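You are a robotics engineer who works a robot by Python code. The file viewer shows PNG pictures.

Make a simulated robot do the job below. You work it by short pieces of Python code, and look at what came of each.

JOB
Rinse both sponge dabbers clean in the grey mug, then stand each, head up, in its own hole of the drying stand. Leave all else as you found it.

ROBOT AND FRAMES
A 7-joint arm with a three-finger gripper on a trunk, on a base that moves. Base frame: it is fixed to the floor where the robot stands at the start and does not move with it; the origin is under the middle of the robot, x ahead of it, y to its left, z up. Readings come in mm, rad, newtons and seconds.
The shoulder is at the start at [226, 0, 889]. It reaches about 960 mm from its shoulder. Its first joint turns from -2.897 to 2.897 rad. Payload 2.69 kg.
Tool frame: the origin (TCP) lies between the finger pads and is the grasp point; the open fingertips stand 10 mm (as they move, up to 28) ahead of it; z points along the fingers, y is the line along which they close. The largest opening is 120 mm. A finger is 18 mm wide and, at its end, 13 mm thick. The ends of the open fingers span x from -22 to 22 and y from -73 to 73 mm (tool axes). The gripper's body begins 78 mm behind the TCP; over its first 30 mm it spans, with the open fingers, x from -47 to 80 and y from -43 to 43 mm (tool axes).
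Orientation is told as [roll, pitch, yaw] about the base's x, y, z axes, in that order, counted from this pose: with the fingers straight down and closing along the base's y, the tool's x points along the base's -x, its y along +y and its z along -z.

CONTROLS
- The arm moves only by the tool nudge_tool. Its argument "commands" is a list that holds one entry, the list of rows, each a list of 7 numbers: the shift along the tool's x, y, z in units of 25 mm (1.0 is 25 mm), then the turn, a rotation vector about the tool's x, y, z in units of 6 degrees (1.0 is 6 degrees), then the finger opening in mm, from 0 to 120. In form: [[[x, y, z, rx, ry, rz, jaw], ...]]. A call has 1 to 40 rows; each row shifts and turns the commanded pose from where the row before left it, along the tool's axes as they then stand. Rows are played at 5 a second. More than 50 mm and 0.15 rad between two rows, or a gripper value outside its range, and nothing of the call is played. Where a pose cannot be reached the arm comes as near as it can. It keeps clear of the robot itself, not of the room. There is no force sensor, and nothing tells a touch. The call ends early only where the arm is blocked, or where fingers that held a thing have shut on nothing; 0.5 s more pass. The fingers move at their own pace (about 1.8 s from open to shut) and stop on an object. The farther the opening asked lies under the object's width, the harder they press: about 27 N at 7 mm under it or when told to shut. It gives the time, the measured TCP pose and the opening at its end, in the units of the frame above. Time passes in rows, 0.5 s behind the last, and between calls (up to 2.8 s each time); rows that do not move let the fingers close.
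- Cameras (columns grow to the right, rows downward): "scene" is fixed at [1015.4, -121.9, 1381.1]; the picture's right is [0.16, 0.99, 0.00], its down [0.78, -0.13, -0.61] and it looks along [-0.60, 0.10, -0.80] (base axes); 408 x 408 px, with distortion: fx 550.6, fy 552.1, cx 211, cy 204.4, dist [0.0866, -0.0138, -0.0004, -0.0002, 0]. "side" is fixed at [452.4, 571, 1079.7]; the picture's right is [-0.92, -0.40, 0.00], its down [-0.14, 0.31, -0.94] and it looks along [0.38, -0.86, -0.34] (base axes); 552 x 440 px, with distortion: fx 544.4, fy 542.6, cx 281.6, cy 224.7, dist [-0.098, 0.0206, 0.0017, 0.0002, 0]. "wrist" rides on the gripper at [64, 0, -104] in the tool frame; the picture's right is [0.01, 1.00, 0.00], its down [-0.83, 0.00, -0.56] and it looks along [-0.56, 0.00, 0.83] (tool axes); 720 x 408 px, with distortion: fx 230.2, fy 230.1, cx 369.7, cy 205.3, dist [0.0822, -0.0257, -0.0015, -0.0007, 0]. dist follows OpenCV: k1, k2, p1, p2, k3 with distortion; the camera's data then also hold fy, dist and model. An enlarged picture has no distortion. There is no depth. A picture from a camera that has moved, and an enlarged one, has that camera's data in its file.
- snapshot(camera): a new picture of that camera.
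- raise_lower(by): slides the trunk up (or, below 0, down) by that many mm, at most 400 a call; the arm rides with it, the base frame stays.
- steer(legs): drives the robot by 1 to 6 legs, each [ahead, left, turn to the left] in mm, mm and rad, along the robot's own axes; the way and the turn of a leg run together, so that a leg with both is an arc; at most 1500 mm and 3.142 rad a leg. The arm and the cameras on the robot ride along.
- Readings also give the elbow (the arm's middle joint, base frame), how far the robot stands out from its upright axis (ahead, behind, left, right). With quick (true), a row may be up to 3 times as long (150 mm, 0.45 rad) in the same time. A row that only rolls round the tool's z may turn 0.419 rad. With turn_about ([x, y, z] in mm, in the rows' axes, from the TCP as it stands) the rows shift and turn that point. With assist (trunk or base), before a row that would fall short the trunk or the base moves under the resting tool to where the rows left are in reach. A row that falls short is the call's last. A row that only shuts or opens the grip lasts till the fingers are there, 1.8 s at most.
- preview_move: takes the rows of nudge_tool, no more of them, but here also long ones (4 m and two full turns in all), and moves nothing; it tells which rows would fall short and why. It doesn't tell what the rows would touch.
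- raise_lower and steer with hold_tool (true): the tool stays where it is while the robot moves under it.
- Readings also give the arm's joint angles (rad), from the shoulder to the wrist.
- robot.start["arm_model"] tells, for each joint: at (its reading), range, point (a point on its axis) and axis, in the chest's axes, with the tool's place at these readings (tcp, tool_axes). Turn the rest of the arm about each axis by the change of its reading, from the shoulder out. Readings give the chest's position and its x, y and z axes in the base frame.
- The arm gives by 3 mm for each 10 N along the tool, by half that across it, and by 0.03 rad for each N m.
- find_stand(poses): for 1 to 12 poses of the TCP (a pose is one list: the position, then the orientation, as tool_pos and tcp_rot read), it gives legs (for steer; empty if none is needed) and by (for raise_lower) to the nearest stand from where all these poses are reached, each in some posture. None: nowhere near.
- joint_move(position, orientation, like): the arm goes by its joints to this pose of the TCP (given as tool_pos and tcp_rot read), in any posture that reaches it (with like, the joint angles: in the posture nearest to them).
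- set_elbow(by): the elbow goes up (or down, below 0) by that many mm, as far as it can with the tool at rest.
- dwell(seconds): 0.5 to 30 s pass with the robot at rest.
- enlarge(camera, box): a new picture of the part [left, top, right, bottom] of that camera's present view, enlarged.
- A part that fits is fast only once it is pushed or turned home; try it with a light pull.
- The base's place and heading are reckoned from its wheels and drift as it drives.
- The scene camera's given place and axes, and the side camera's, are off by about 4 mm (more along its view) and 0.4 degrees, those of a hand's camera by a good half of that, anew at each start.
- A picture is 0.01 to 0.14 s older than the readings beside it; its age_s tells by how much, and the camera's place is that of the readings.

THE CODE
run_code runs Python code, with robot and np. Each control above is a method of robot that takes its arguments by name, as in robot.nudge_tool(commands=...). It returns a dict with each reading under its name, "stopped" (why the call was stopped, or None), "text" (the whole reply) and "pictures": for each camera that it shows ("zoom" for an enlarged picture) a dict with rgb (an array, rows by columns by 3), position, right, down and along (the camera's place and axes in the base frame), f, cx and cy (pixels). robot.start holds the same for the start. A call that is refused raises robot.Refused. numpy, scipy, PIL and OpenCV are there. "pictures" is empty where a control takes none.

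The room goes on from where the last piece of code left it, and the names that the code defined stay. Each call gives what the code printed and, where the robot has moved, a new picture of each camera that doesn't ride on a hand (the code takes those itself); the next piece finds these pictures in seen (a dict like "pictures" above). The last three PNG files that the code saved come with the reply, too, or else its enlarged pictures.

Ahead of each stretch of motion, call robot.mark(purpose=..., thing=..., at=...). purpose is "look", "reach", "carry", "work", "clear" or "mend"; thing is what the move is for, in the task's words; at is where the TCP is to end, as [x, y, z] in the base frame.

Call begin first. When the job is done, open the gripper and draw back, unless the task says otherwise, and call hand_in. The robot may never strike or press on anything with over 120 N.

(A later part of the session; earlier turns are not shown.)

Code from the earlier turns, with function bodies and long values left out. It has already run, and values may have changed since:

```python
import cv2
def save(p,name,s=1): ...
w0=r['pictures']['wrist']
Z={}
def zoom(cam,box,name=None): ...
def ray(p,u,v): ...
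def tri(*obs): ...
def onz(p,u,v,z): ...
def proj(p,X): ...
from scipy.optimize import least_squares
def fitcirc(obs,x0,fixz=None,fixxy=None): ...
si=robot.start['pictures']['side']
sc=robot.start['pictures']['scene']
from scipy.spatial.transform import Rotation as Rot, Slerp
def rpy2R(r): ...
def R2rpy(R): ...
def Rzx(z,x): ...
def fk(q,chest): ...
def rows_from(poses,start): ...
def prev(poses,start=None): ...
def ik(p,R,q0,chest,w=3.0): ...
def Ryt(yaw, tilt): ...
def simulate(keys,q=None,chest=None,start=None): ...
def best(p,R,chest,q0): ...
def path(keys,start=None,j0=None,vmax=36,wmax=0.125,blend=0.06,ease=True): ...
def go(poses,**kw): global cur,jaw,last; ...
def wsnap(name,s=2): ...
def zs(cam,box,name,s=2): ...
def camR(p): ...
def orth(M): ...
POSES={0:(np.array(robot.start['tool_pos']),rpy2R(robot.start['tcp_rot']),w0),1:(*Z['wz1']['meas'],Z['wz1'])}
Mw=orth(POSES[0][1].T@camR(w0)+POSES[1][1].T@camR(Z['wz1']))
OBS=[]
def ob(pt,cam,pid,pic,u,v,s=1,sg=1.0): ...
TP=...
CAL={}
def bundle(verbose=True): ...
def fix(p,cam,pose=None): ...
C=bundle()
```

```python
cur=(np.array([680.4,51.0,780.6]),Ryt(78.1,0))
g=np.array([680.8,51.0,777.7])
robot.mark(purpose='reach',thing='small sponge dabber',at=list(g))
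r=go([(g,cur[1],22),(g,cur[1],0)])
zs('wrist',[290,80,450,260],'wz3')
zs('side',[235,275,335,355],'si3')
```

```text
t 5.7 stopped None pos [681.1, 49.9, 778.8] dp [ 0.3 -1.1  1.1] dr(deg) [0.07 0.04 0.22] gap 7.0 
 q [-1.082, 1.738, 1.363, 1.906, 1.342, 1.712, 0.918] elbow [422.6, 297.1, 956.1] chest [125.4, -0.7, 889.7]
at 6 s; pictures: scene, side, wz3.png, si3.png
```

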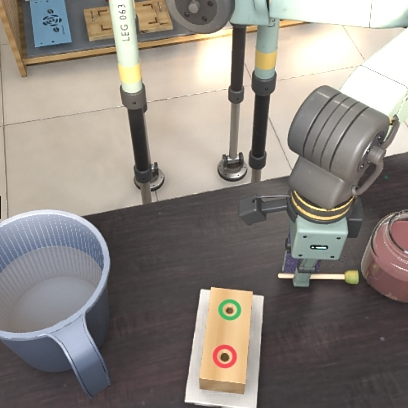

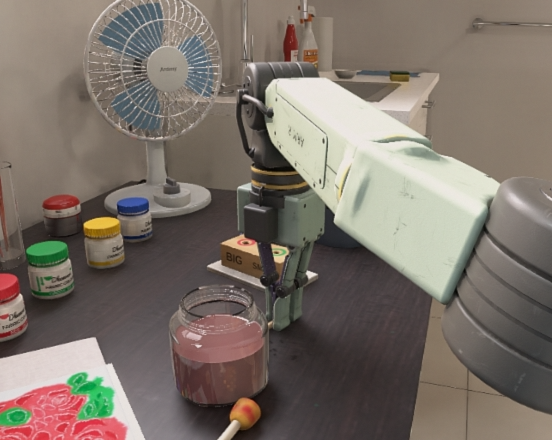

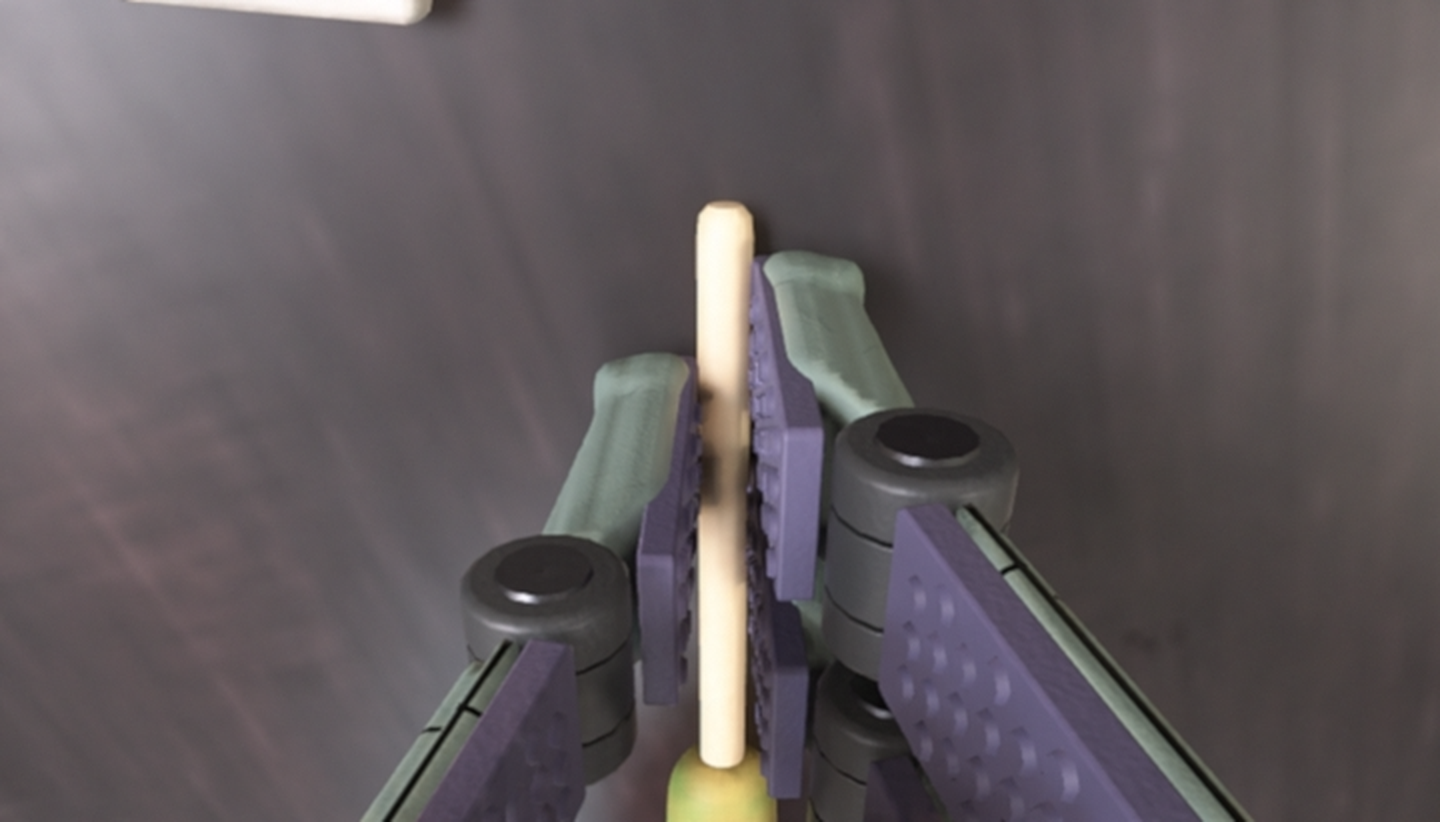

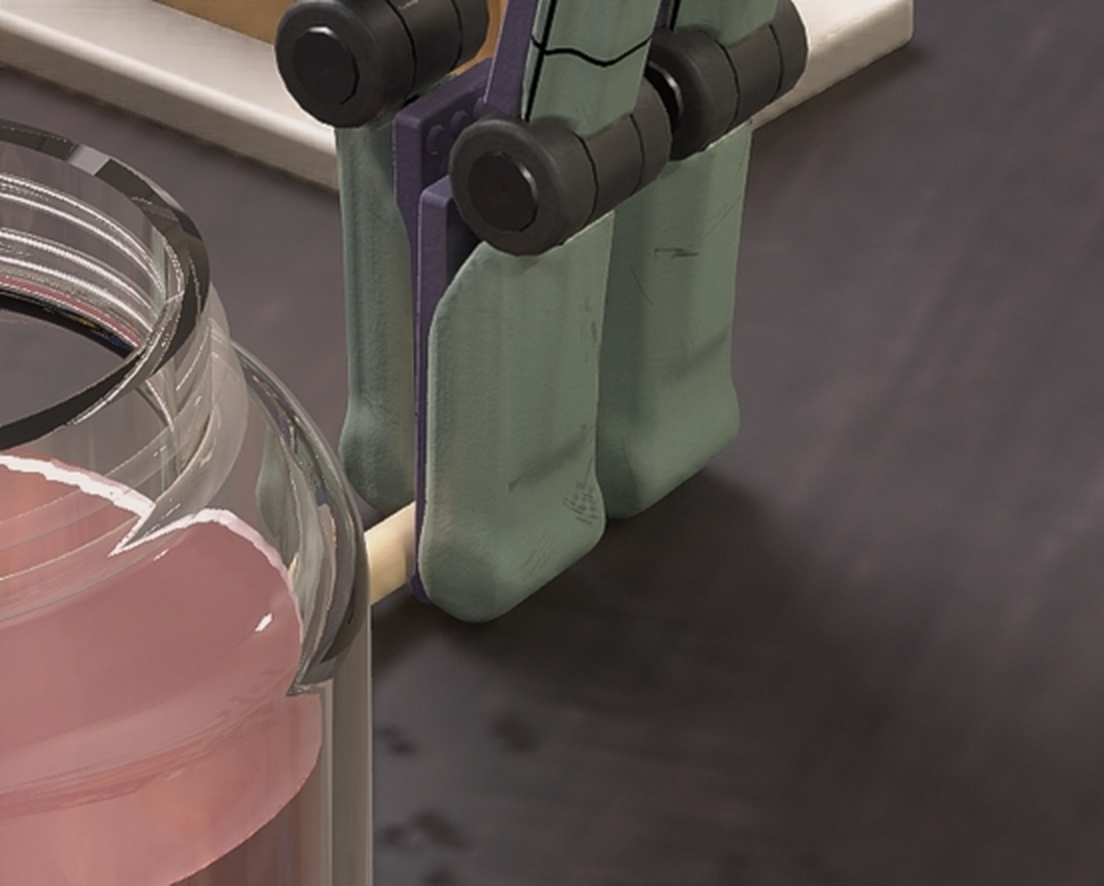

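```python
a,b=fix(Z['sc_mug'],'scene'),fix(Z['si_mug'],'side')
rim=fitcirc([(a,[(0,45),(90,21),(165,36),(210,80),(223,125),(212,180)]),(b,[(200,67),(260,61),(200,127),(260,135),(330,138)])],[700,-250,886,75]);print('rim outer',rim)
rin=fitcirc([(a,[(0,57),(90,29),(165,48),(200,90),(209,130),(195,185),(150,232),(60,268),(0,264)]),(b,[(200,71),(260,65),(153,94),(200,121),(260,129),(320,132)])],[700,-250,886,69]);print('rim inner',rin)
wat=fitcirc([(a,[(0,147),(40,114),(110,94),(160,103),(195,128)])],[700,-230,840,58],fixxy=rin[0][:2]);print('water',wat)
bo=fitcirc([(a,[(110,349),(80,343),(140,345),(215,285)]),(b,[(200,418),(250,433),(310,436),(380,428),(410,415)])],[700,-230,755,50]);print('bottom out',bo)
MC=rin[0][:2].copy();ZR=rin[0][2];ZT=748
for z in (826,830,834,838):
    print(z,[round(np.linalg.norm(onz(a,u,v,z)[:2]-MC),1) for u,v in [(0,147),(40,114),(110,94),(160,103),(195,128)]])
for u,v in [(151,140),(162,250),(175,380),(452,210),(439,300),(424,390)]:
    o,d=ray(b,u,v);t=(MC-o[:2])@d[:2]/(d[:2]@d[:2]);X=o+t*d;print('wall',X[2].round(1),np.linalg.norm(X[:2]-MC).round(1))
def boxpts(x0,x1,y0,y1,z0,z1,st=4):
    g=np.meshgrid(*[np.linspace(a,b,max(2,int(abs(b-a)/st)+1)) for a,b in ((x0,x1),(y0,y1),(z0,z1))]);return np.stack([k.ravel() for k in g],1)
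def hand(gap):
    h=gap/2;L=[boxpts(-22,22,h,h+13,-12,28),boxpts(-9,9,-h-13,-h,-12,28),boxpts(-25,25,h+2,h+19,-26,-10),boxpts(-12,12,-h-19,-h-2,-26,-10)]
    for t in np.linspace(0,1,14):
        y=(h+10)*(1-t)+30*t;z=-18-62*t
        L+=[boxpts(-23,23,y-10,y+10,z,z-1),boxpts(-10,10,-y-10,-y+10,z,z-1)]
    L+=[boxpts(-34,34,-43,43,-135,-78,6),boxpts(-47,-34,-20,20,-135,-80,6),boxpts(34,82,-20,20,-150,-88,6)]
    th=np.linspace(0,2*np.pi,24)
    for z in np.arange(-135,-290,-12):
        rr=42 if z>-185 else 62
        L.append(np.stack([rr*np.cos(th),rr*np.sin(th),z+0*th],1))
    return np.concatenate(L)
def dab(end,neck,rh,lh,rs=4):
    end,neck=np.array(end,float),np.array(neck,float);ax=(neck-end)/np.linalg.norm(neck-end);u=np.array([0,1,0.]);v=np.cross(ax,u);th=np.linspace(0,2*np.pi,12)
    ring=np.outer(np.cos(th),u)+np.outer(np.sin(th),v)
    return np.concatenate([end+(neck-end)*t+rs*ring for t in np.linspace(0,1,16)]),np.concatenate([neck+ax*lh*t+rh*ring*(0.6 if t==0 else 1) for t in np.linspace(0,1,5)])
def mugd(W):
    r=np.linalg.norm(W[:,:2]-MC,axis=1);P=np.c_[r,W[:,2]];best=1e9
    for A,B in (((53,ZT),(70,ZR)),((70,ZR),(76,ZR)),((0,ZT),(53,ZT))):
        A,B=np.array(A,float),np.array(B,float);t=np.clip((P-A)@(B-A)/((B-A)@(B-A)),0,1)
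        best=min(best,np.linalg.norm(P-A-np.outer(t,B-A),axis=1).min()-1.5)
    return best
H7=hand(7);S_st,S_hd=dab([28,0,26.8],[-56.2,0,22.1],9,17);ALLS=np.r_[H7,S_st,S_hd]
ZW=834
hc=np.array([-65,0,21.5])
for tilt in (35,40,45,50):
    R=Ryt(78,tilt);e=np.array([.208,.978,0]);s=np.array([.978,-.208,0])
    for off in (-10,0,10,20):
        c=np.r_[MC,ZW-20]+e*off;p=c-R@hc
        print(tilt,off,[round(mugd(ALLS@R.T+p+s*k),1) for k in (-28,0,28)],'finger low %.1f head top %.1f'%((H7@R.T+p)[:,2].min(),(S_hd@R.T+p)[:,2].max()),p)
```

```text
rim outer (array([ 702.22, -251.91,  885.58,   76.34]), array([ 0.6, -0.6,  0.3, -0.4,  0.3,  0.3, -0.6, -0.2, -0.1, -0.4, -0.2]))
rim inner (array([ 701.05, -250.87,  886.15,   68.58]), array([ 0.3,  0.4,  0.2, -1.4, -0. ,  2. , -0.5, -0.7,  0.4, -0.3, -1.1,
        0. ,  0.7, -0.8, -1. ]))
water (array([ 701.05, -250.87,  833.58,   62.16]), array([ 1.3,  0.1, -0.9, -0.9,  0.3]))
bottom out (array([ 701.22, -249.89,  747.45,   54.59]), array([-0.3,  0.6, -1.4, -0.3,  2.2,  0.8, -1.8, -0.9,  0.7]))
826 [np.float64(67.9), np.float64(67.8), np.float64(66.6), np.float64(65.1), np.float64(64.0)]
830 [np.float64(65.3), np.float64(64.9), np.float64(63.9), np.float64(63.2), np.float64(63.1)]
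834 [np.float64(62.8), np.float64(61.9), np.float64(61.3), np.float64(61.4), np.float64(62.3)]
838 [np.float64(60.2), np.float64(59.0), np.float64(58.6), np.float64(59.7), np.float64(61.6)]
wall 865.7 69.2
wall 814.9 63.8
wall 752.2 57.0
wall 837.6 63.9
wall 795.6 60.8
wall 752.1 56.6
35 -10 [np.float64(-1.5), np.float64(-1.5), np.float64(-1.5)] finger low 833.3 head top 823.9 [ 690.46 -300.67  868.89]
35 0 [np.float64(-1.5), np.float64(-1.4), np.float64(-1.5)] finger low 833.3 head top 823.9 [ 692.54 -290.89  868.89]
35 10 [np.float64(-1.5), np.float64(-1.5), np.float64(-1.4)] finger low 833.3 head top 823.9 [ 694.62 -281.11  868.89]
35 20 [np.float64(-1.3), np.float64(3.9), np.float64(-1.3)] finger low 833.3 head top 823.9 [ 696.7  -271.33  868.89]
40 -10 [np.float64(-1.5), np.float64(-1.5), np.float64(-1.5)] finger low 836.7 head top 823.8 [ 691.49 -295.84  872.25]
40 0 [np.float64(-1.5), np.float64(-1.5), np.float64(-1.5)] finger low 836.7 head top 823.8 [ 693.57 -286.06  872.25]
40 10 [np.float64(-1.2), np.float64(-0.9), np.float64(-1.3)] finger low 836.7 head top 823.8 [ 695.65 -276.28  872.25]
40 20 [np.float64(-1.3), np.float64(9.0), np.float64(1.9)] finger low 836.7 head top 823.8 [ 697.73 -266.5   872.25]
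45 -10 [np.float64(-1.5), np.float64(-1.5), np.float64(-1.5)] finger low 839.8 head top 823.8 [ 692.57 -290.74  875.16]
45 0 [np.float64(-1.5), np.float64(-1.5), np.float64(-1.5)] finger low 839.8 head top 823.8 [ 694.65 -280.96  875.16]
45 10 [np.float64(-1.5), np.float64(4.7), np.float64(-1.5)] finger low 839.8 head top 823.8 [ 696.73 -271.18  875.16]
45 20 [np.float64(1.8), np.float64(11.2), np.float64(7.0)] finger low 839.8 head top 823.8 [ 698.81 -261.4   875.16]
50 -10 [np.float64(-1.4), np.float64(-1.5), np.float64(-1.5)] finger low 842.8 head top 824.0 [ 693.7  -285.41  877.61]
50 0 [np.float64(-1.5), np.float64(0.9), np.float64(-1.3)] finger low 842.8 head top 824.0 [ 695.78 -275.63  877.61]
50 10 [np.float64(-0.3), np.float64(5.4), np.float64(3.8)] finger low 842.8 head top 824.0 [ 697.86 -265.85  877.61]
50 20 [np.float64(-0.8), np.float64(10.8), np.float64(8.3)] finger low 842.8 head top 824.0 [ 699.94 -256.07  877.61]
at 6 s; pictures: none, as the robot has not moved
```

```python
MC=np.array([701.4,-251.0])
def clear(poses,pts,start=None):
    p0,Ra=start or cur;m=1e9
    for p,R,_ in poses:
        sl=Slerp([0,1],Rot.from_matrix([Ra,R]))
        for t in (.5,1): m=min(m,mugd(pts@sl(t).as_matrix().T+p0+(p-p0)*t))
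        p0,Ra=p,R
    return m
for tilt in (45,48):
    R=Ryt(78,tilt)
    for off in (22,26,30):
        c=np.r_[MC,ZW-20]+e*off;p=c-R@hc
        print(tilt,off,[round(float(mugd(ALLS@R.T+p+s*k)),1) for k in (-26,-20,0,20,26)])
Rr=Ryt(78,46);pin=np.r_[MC,ZW-20]+e*26-Rr@hc
ps=path([(cur[0]+[-2,-8,70],Ryt(78,0),0),([685,-90,975],Ryt(78,25),0),(pin+[0,0,112],Rr,0),(pin,Rr,0)],vmax=30,blend=.045)
print(len(ps),clear(ps,ALLS),prev(ps)['text'],pin)
```

```text
45 22 [2.3, 6.0, 11.8, 11.8, 9.7]
45 26 [0.9, 4.3, 13.7, 13.8, 10.2]
45 30 [-0.7, 2.1, 11.2, 11.4, 7.9]
48 22 [0.1, 3.6, 11.6, 11.6, 10.0]
48 26 [-0.6, 1.7, 10.2, 12.4, 8.7]
48 30 [-0.4, -0.0, 7.9, 10.6, 7.1]
20 12.549580731768248 every row is in reach [ 700.64 -254.61  875.69]
at 6 s; pictures: scene, side
```

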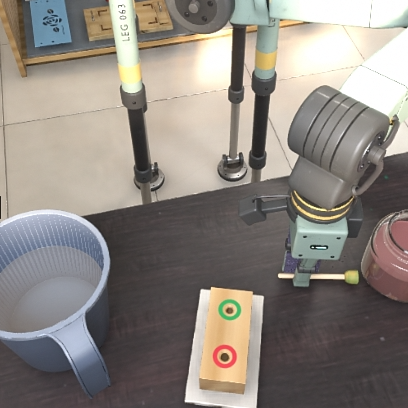

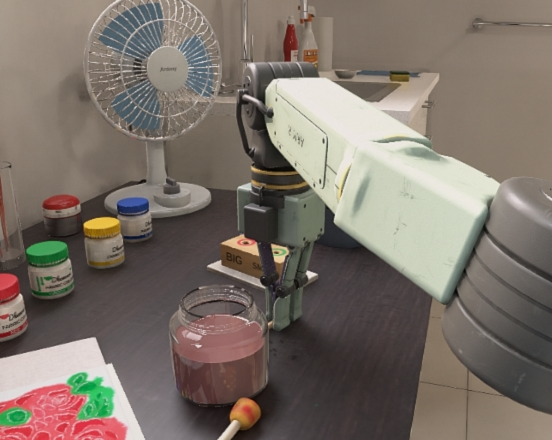

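```python
Rr=Ryt(78,45);pin=np.r_[MC,ZW-19]+e*24+s*6-Rr@hc
ps=path([(cur[0]+[-2,-8,70],Ryt(78,0),0),([685,-90,970],Ryt(78,25),0),(pin+[0,0,108],Rr,0),(pin,Rr,0)],vmax=26,blend=.045)
print(len(ps),clear(ps,ALLS))
robot.mark(purpose='carry',thing='small sponge dabber to the grey mug',at=list(pin))
r=go(ps)
zs('scene',[0,200,150,350],'sc4')
zs('wrist',[290,100,450,300],'wz4')
zs('side',[280,100,420,220],'si4')
```

```text
23 13.590613277427488
t 10.7 stopped None pos [706.4, -258.6, 875.8] dp [ 0.54  0.26 -0.36] dr(deg) [-0.21  0.   -0.15] gap 7.0 
 q [-0.604, 1.607, 1.211, 1.623, 0.993, 1.325, 0.716] elbow [540.8, 175.6, 912.7] chest [125.4, -0.7, 889.1]
at 11 s; pictures: scene, side, sc4.png, wz4.png, si4.png
```

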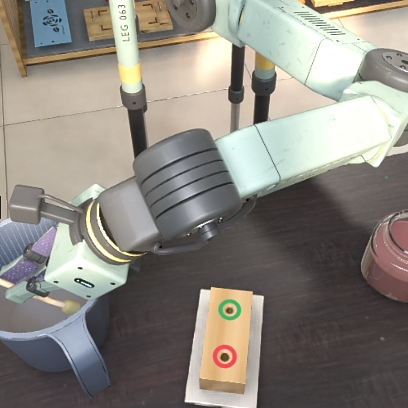

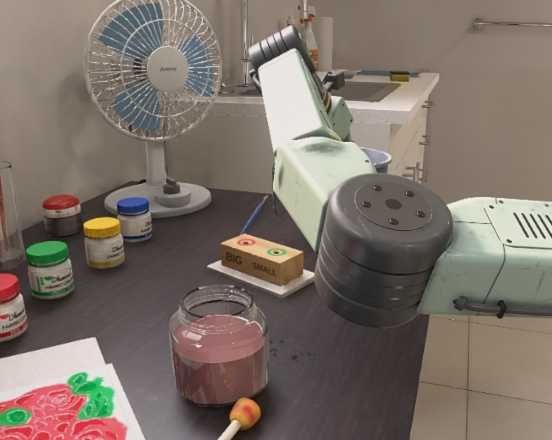

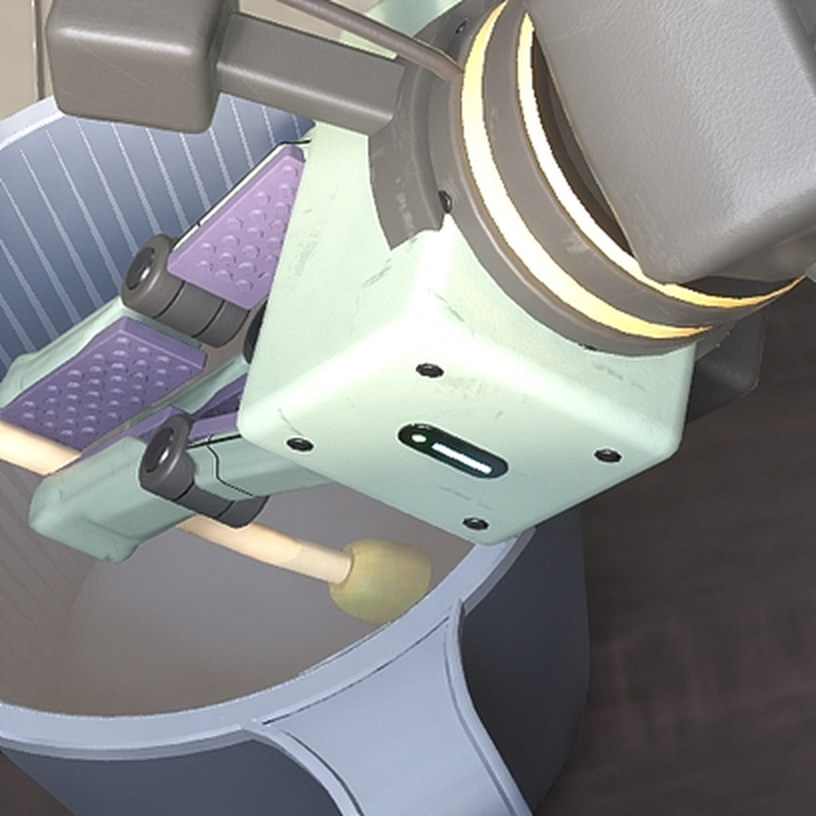

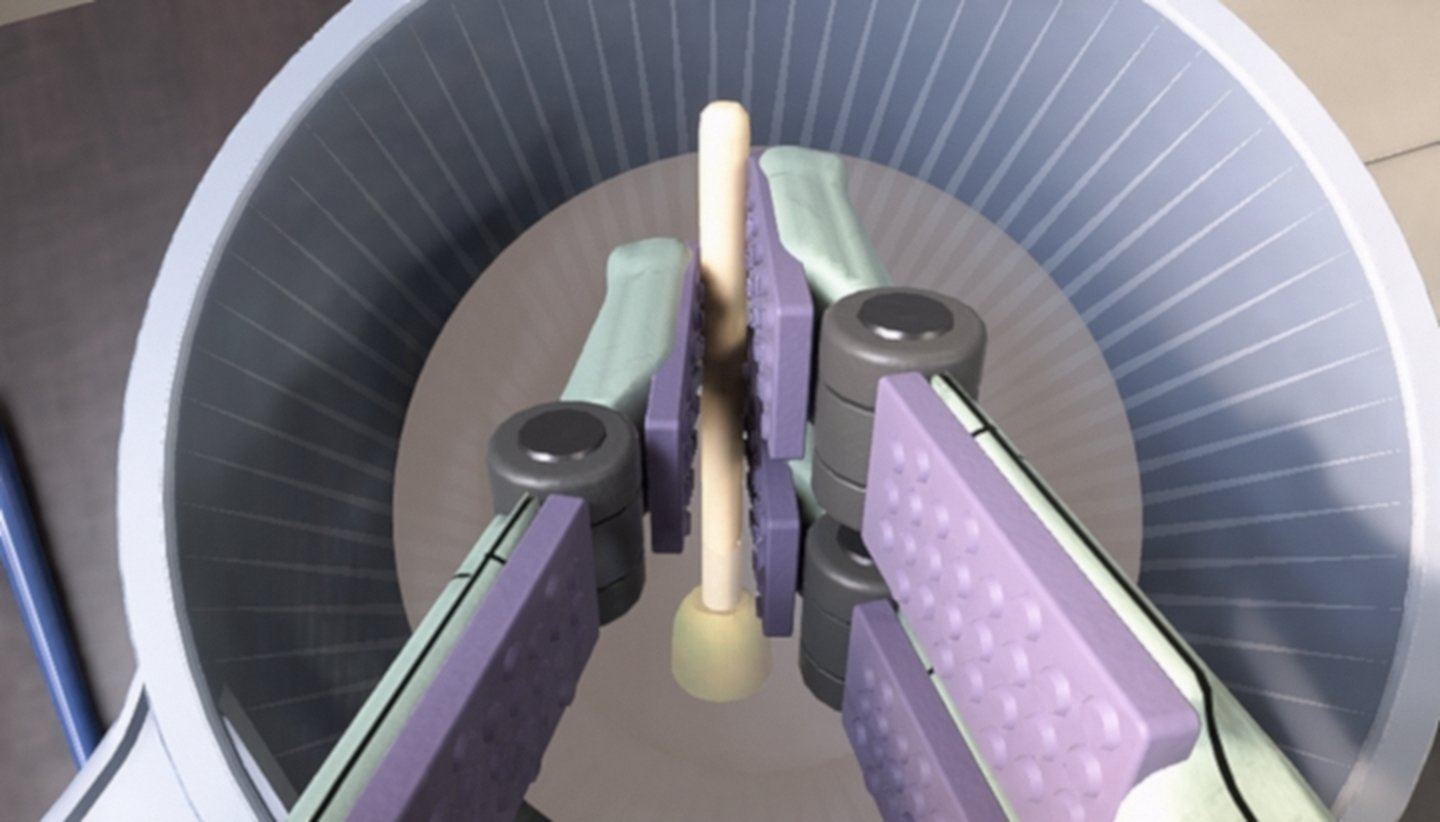

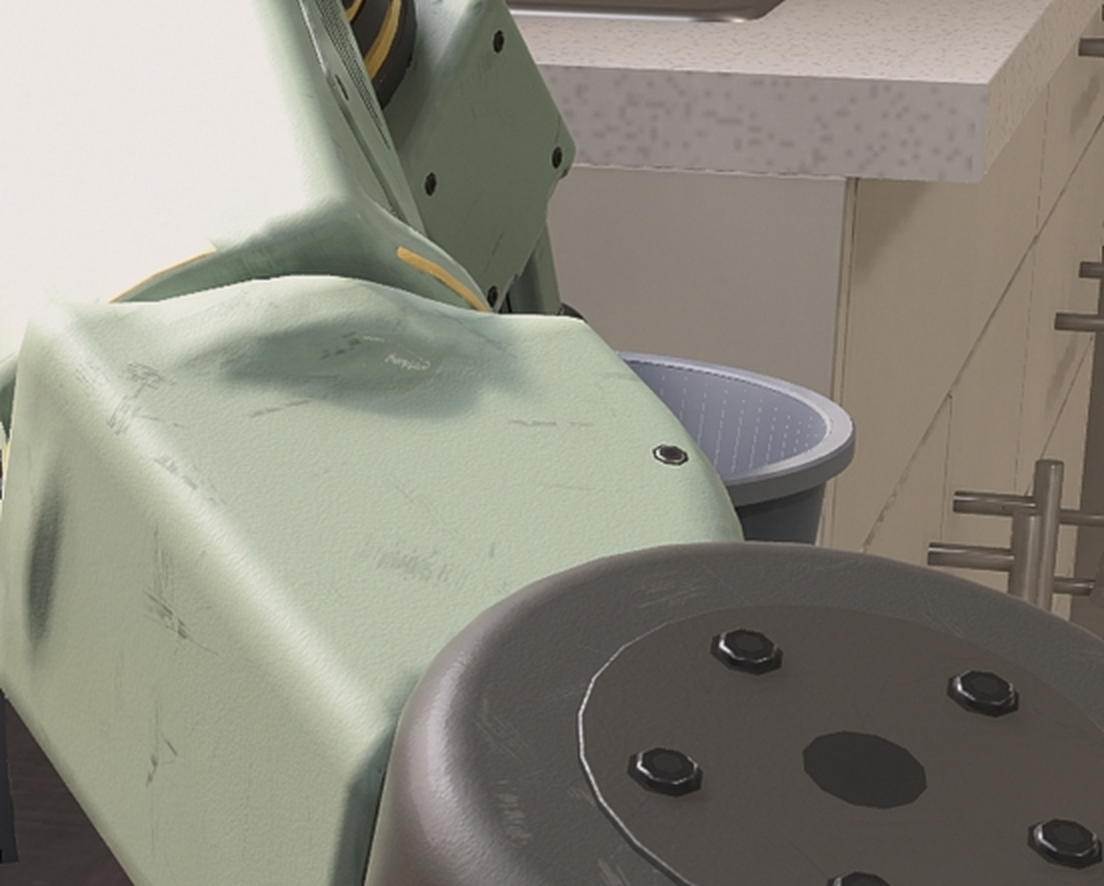

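```python
def swish(p0,R,s,amp,cyc,n=6):
    return [(p0+s*amp*np.sin(2*np.pi*i/n)/np.sin(2*np.pi/n*max(1,round(n/4))),R,0) for i in range(1,n*cyc+1)]
h0=zoom('wrist',[345,235,395,285])
ps=swish(pin,Rr,s,19,6);print(clear(ps,ALLS))
robot.mark(purpose='work',thing='rinse the small sponge dabber in the grey mug',at=list(pin))
r=go(ps)
h1=zoom('wrist',[345,235,395,285])
save(np.concatenate([h0['rgb'][:,160:560],h1['rgb'][:,160:560]],1),'cmp.png',1.6)
zs('scene',[0,200,150,350],'sc5')
```

```text
9.543400377086524
t 18.4 stopped None pos [707.6, -257.6, 876.5] dp [1.74 1.26 0.34] dr(deg) [-0.19  0.08 -0.23] gap 7.0 
 q [-0.602, 1.597, 1.208, 1.621, 1.002, 1.332, 0.716] elbow [538.9, 172.7, 914.2] chest [125.2, -0.5, 891.5]
at 18 s; pictures: scene, side, cmp.png, sc5.png
```

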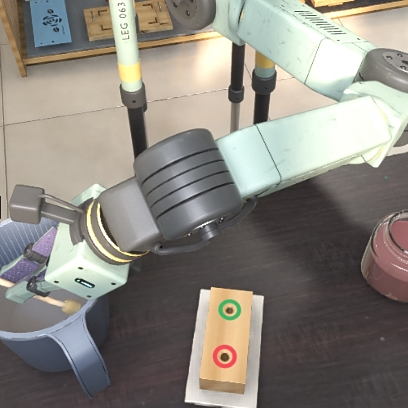

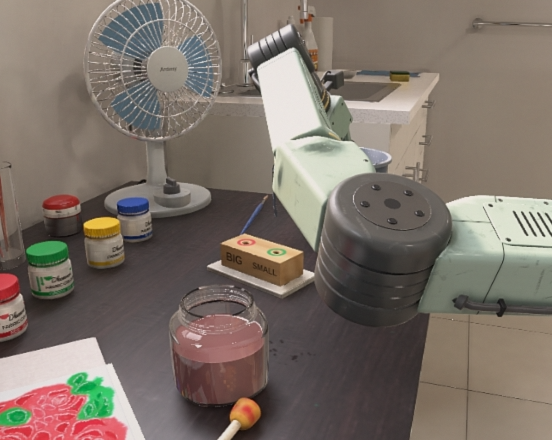

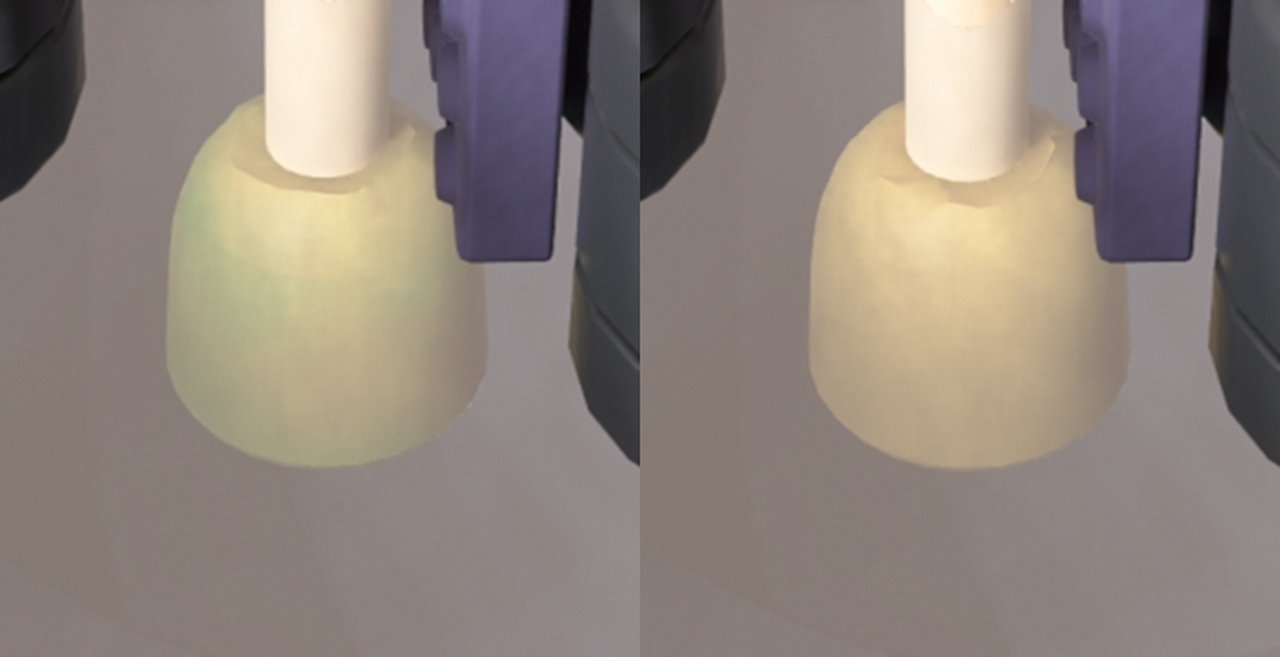

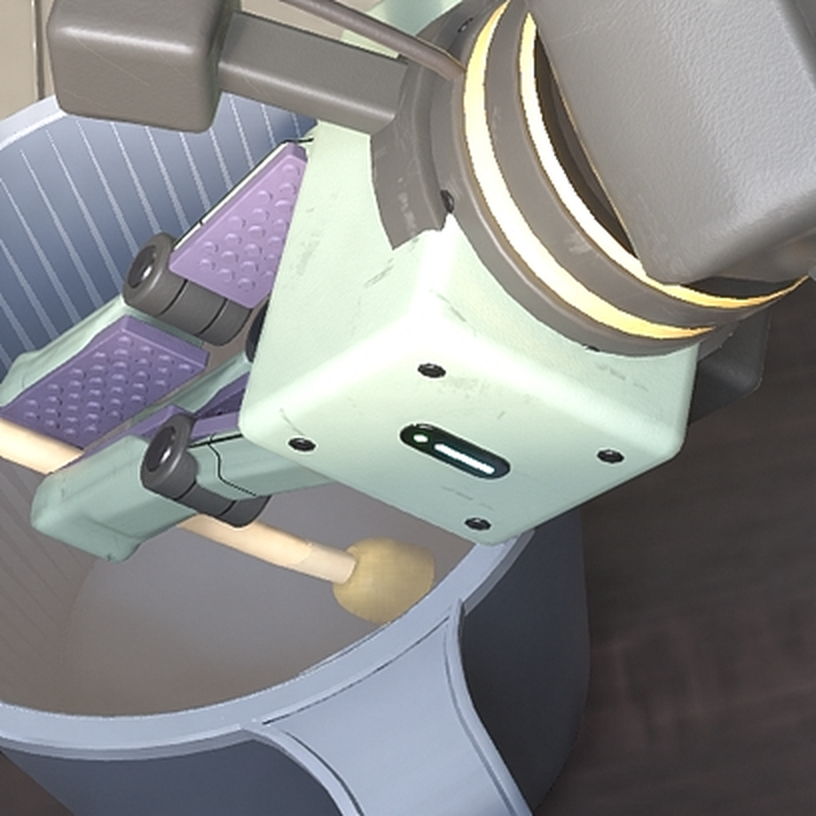

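```python
def gmap(p,lo=.80,hi=1.05):
    a=cv2.GaussianBlur(p['rgb'].astype(np.float32),(0,0),3);m=(a[...,1]/a[...,0]-lo)/(hi-lo)
    return cv2.applyColorMap((np.clip(m,0,1)*255).astype(np.uint8),cv2.COLORMAP_JET)[...,::-1]
save(np.concatenate([gmap(h0)[:,160:560],gmap(h1)[:,160:560]],1),'cmp.png',1.6)
zs('wrist',[290,80,450,260],'wz5')
```

```text
at 18 s; pictures: cmp.png, wz5.png
```

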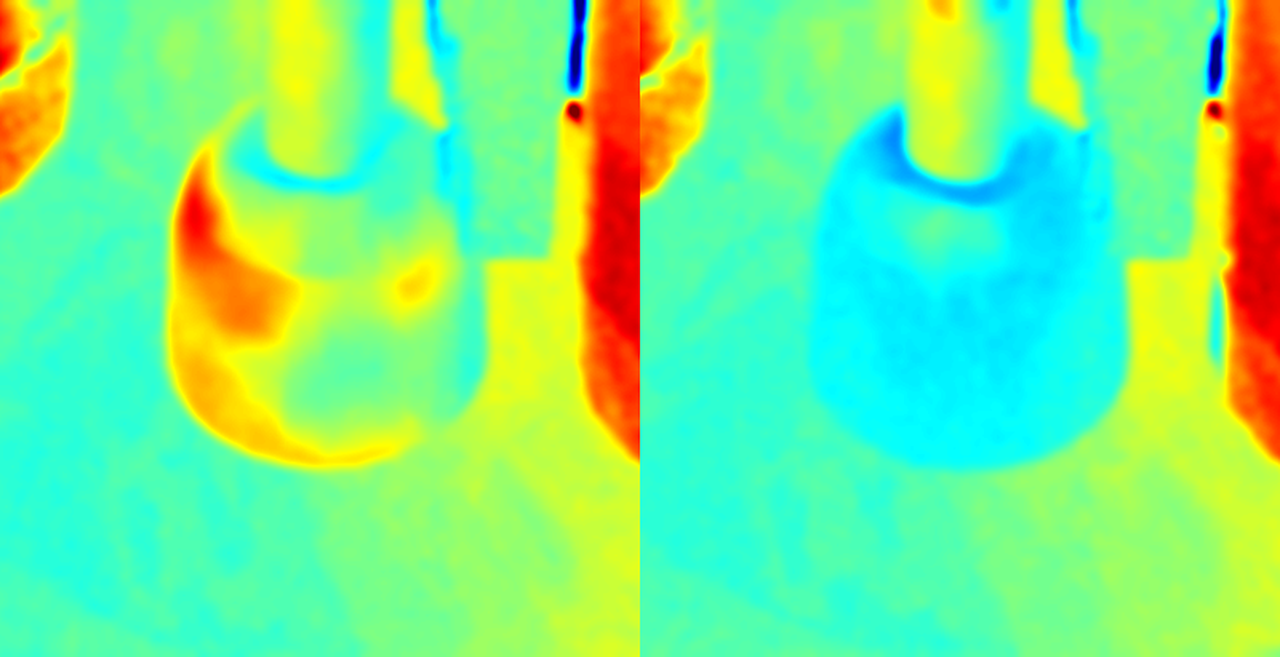

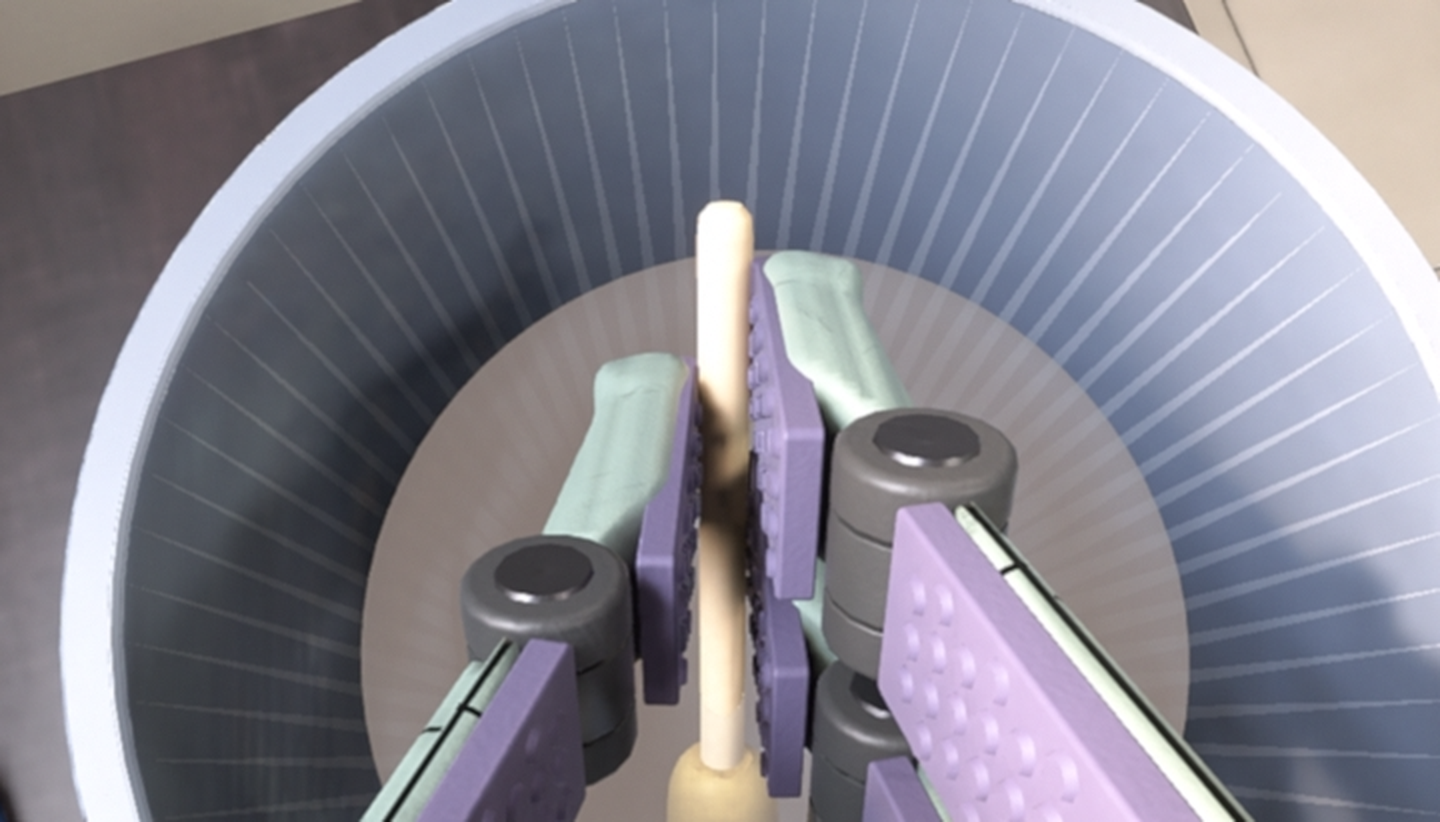

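```python
pdr=pin+[0,0,50]
ps=swish(pin,Rr,s,19,3)+path([(pdr,Rr,0)],vmax=16)
print(len(ps),clear(ps,ALLS))
robot.mark(purpose='work',thing='rinse the small sponge dabber and let it drip over the grey mug',at=list(pdr))
r=go(ps)
h2=zoom('wrist',[345,235,395,285])
save(np.concatenate([h2['rgb'][:,160:560],gmap(h2,.7,1.05)[:,160:560]],1),'cmp.png',1.6)
zs('scene',[0,240,100,340],'sc5')
```

```text
24 9.543400377086524
t 23.7 stopped None pos [706.4, -259.1, 926.5] dp [ 0.54 -0.24  0.34] dr(deg) [-0.21  0.   -0.15] gap 7.0 
 q [-0.578, 1.674, 1.154, 1.562, 0.944, 1.381, 0.691] elbow [541.7, 167.2, 942.1] chest [126.0, -0.6, 892.0]
at 24 s; pictures: scene, side, cmp.png, sc5.png
```

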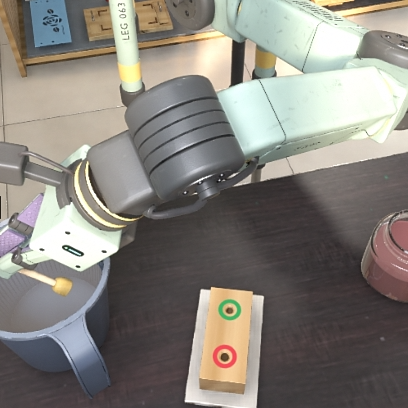

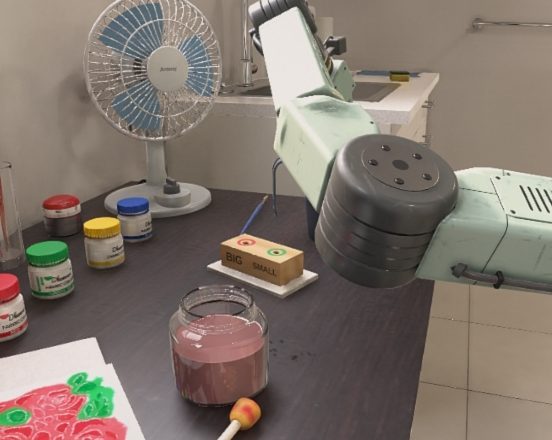

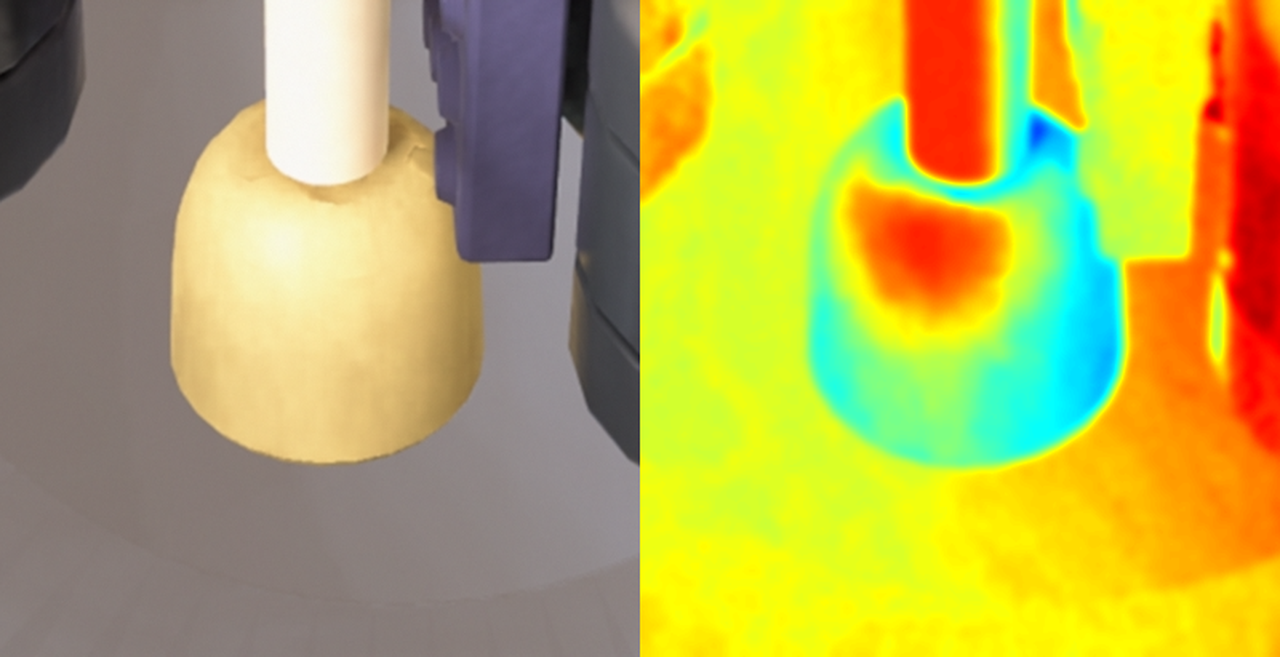

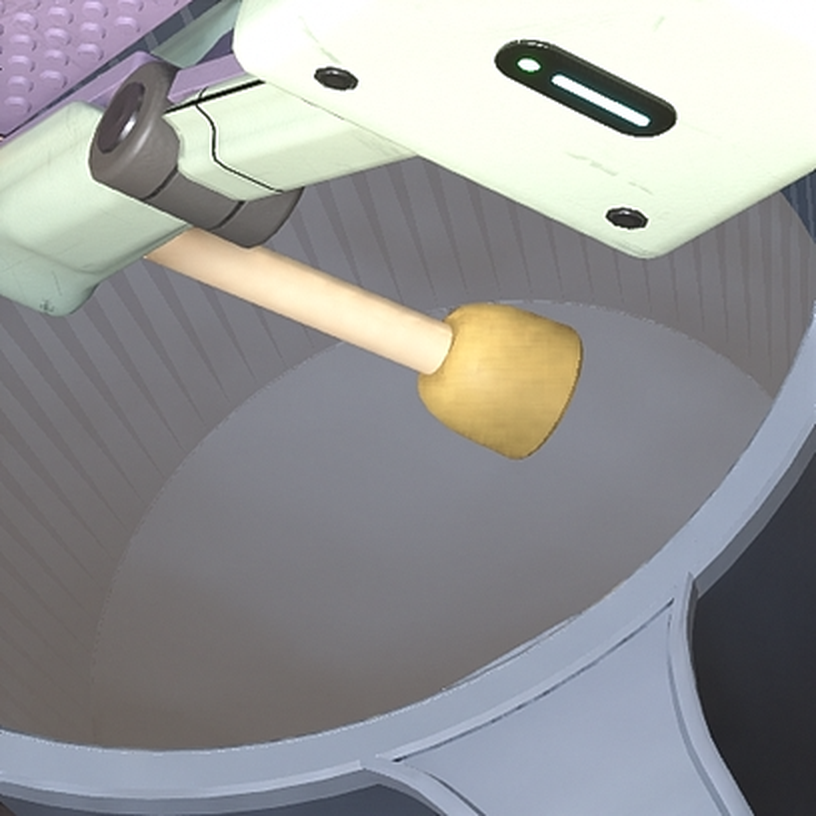

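```python
Rl=Ryt(42,0);pl=np.array([612,12,778.2])
ps=path([(pdr+[0,0,48],Ryt(78,38),0),([655,-120,955],Ryt(62,15),0),(pl+[0,0,50],Rl,0),(pl+[0,0,6],Rl,0)],vmax=28,blend=.05)
ps+=[(pl+[0,0,2],Rl,0),(pl,Rl,0),(pl,Rl,0)]
print(len(ps),clear(ps,ALLS),prev(ps)['text'])
if clear(ps,ALLS)>8:
    robot.mark(purpose='carry',thing='rinsed small sponge dabber, laid by until the big one is rinsed',at=list(pl))
    r=go(ps)
    zs('wrist',[290,80,450,300],'wz6');zs('side',[260,270,380,360],'si6')
```

```text
21 16.64471451937422 every row is in reach
t 28.0 stopped None pos [614.0, 12.1, 778.4] dp [2.  0.1 0.2] dr(deg) [ 0.02 -0.37  0.23] gap 7.0 
 q [-1.136, 1.768, 1.319, 2.143, 1.272, 1.669, 1.36] elbow [406.2, 306.3, 967.3] chest [125.8, -0.3, 889.0]
at 28 s; pictures: scene, side, wz6.png, si6.png
```

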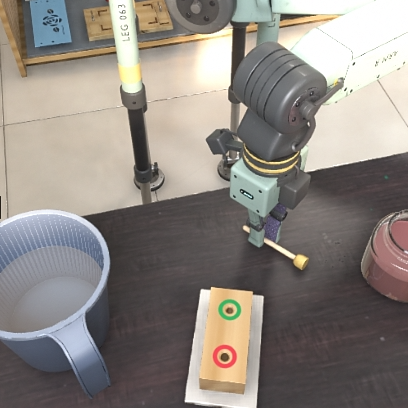

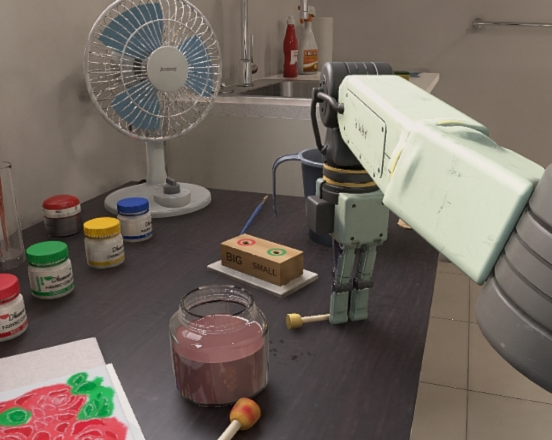

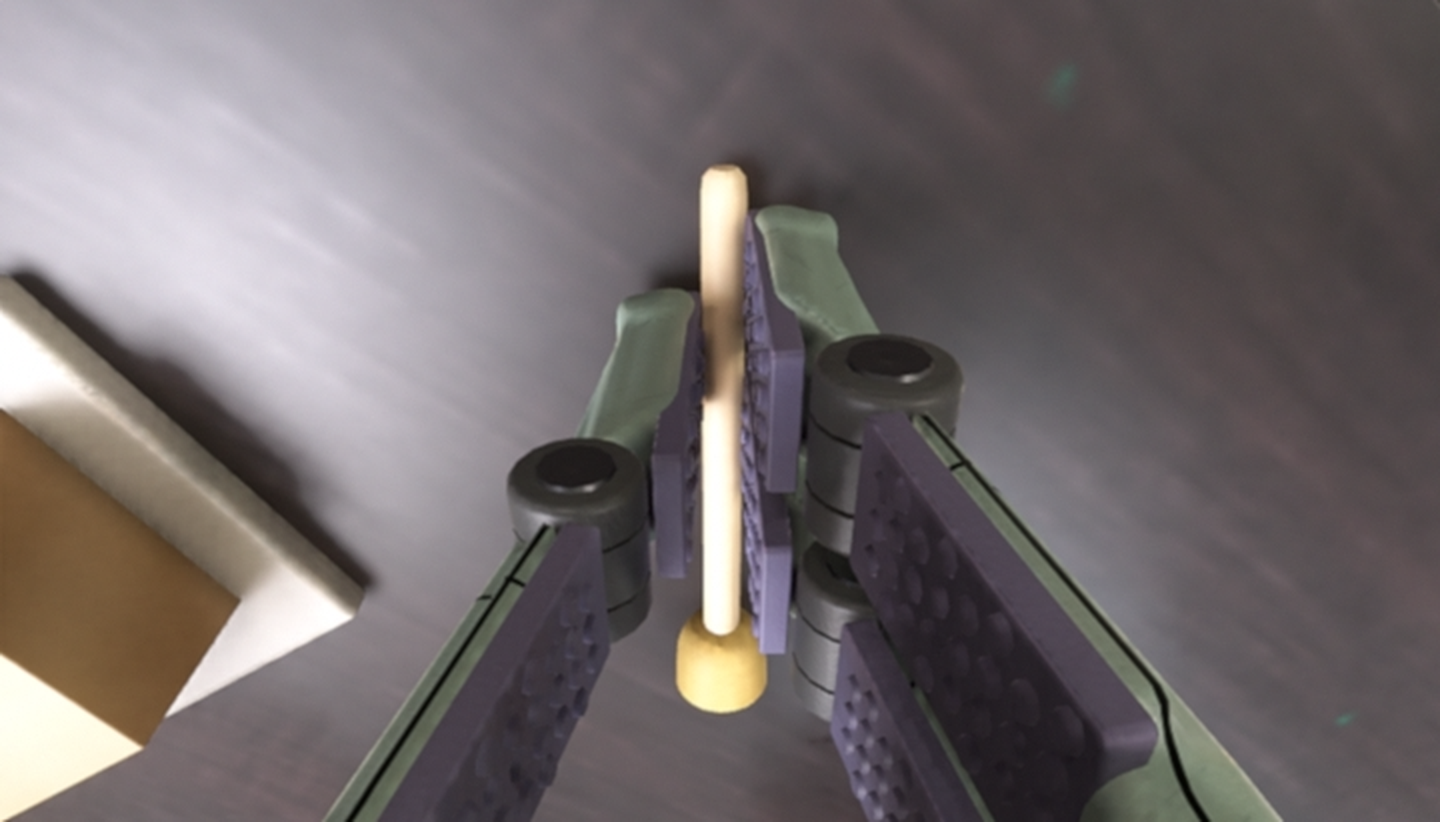

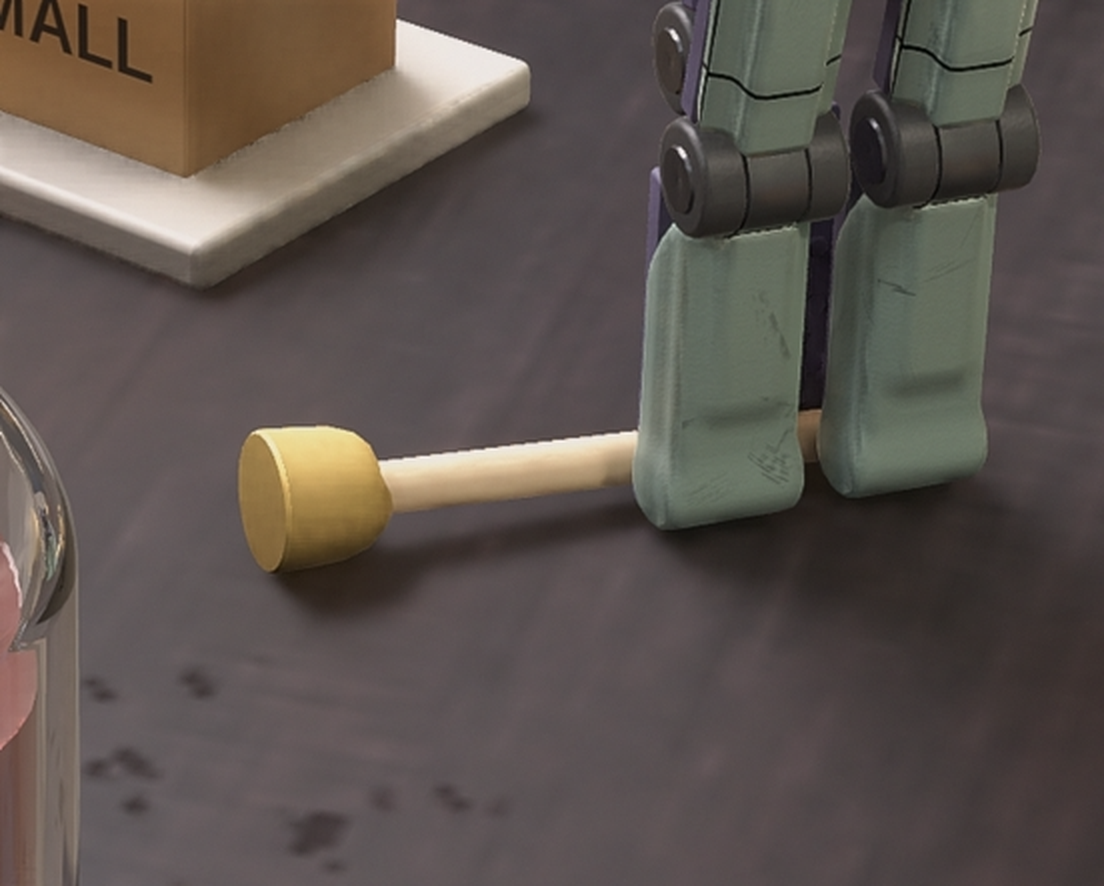

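```python
wb=fix(Z['w_big'],'wrist',CAL[0]);sb=fix(Z['si_big'],'side')
bn=tri((wb,558,117),(sb,228,362));be=onz(wb,703,117,752);print(bn,be)
Rb=Ryt(86,0);ph=np.array([638,287,845.])
ps=[(cur[0],cur[1],24)]
robot.mark(purpose='clear',thing='small sponge dabber',at=list(cur[0]))
p2=path([(cur[0]+[0,0,50],Rl,24),([605,150,880],Ryt(66,0),24),([632,275,868],Rb,24),(ph,Rb,24)],j0=24,vmax=34,blend=.07)
print(prev(p2)['text'])
r=go(ps)
robot.mark(purpose='reach',thing='big sponge dabber',at=[638,287,778])
r=go(p2)
wsnap('w7');zs('wrist',[290,20,450,240],'wz7');zs('scene',[230,200,320,290],'sc7')
```

```text
(array([637.12, 245.38, 761.69]), [0.4, 0.4]) [646.16 330.01 752.  ]
every row is in reach
t 28.8 stopped None pos [613.5, 11.6, 778.2] dp [ 1.5 -0.4  0. ] dr(deg) [-0.05 -0.28  0.23] gap 24.2 
 q [-1.136, 1.768, 1.319, 2.145, 1.272, 1.669, 1.358] elbow [406.2, 306.3, 967.3] chest [125.9, -0.4, 888.9]
t 31.8 stopped None pos [638.9, 286.4, 844.5] dp [ 0.9 -0.6 -0.5] dr(deg) [-0.16  0.18  0.17] gap 24.2 
 q [-1.482, 1.855, 1.337, 1.658, 1.257, 1.772, 1.395] elbow [291.7, 341.3, 995.1] chest [126.0, -0.4, 888.6]
at 32 s; pictures: scene, side, w7.png, wz7.png, sc7.png
```

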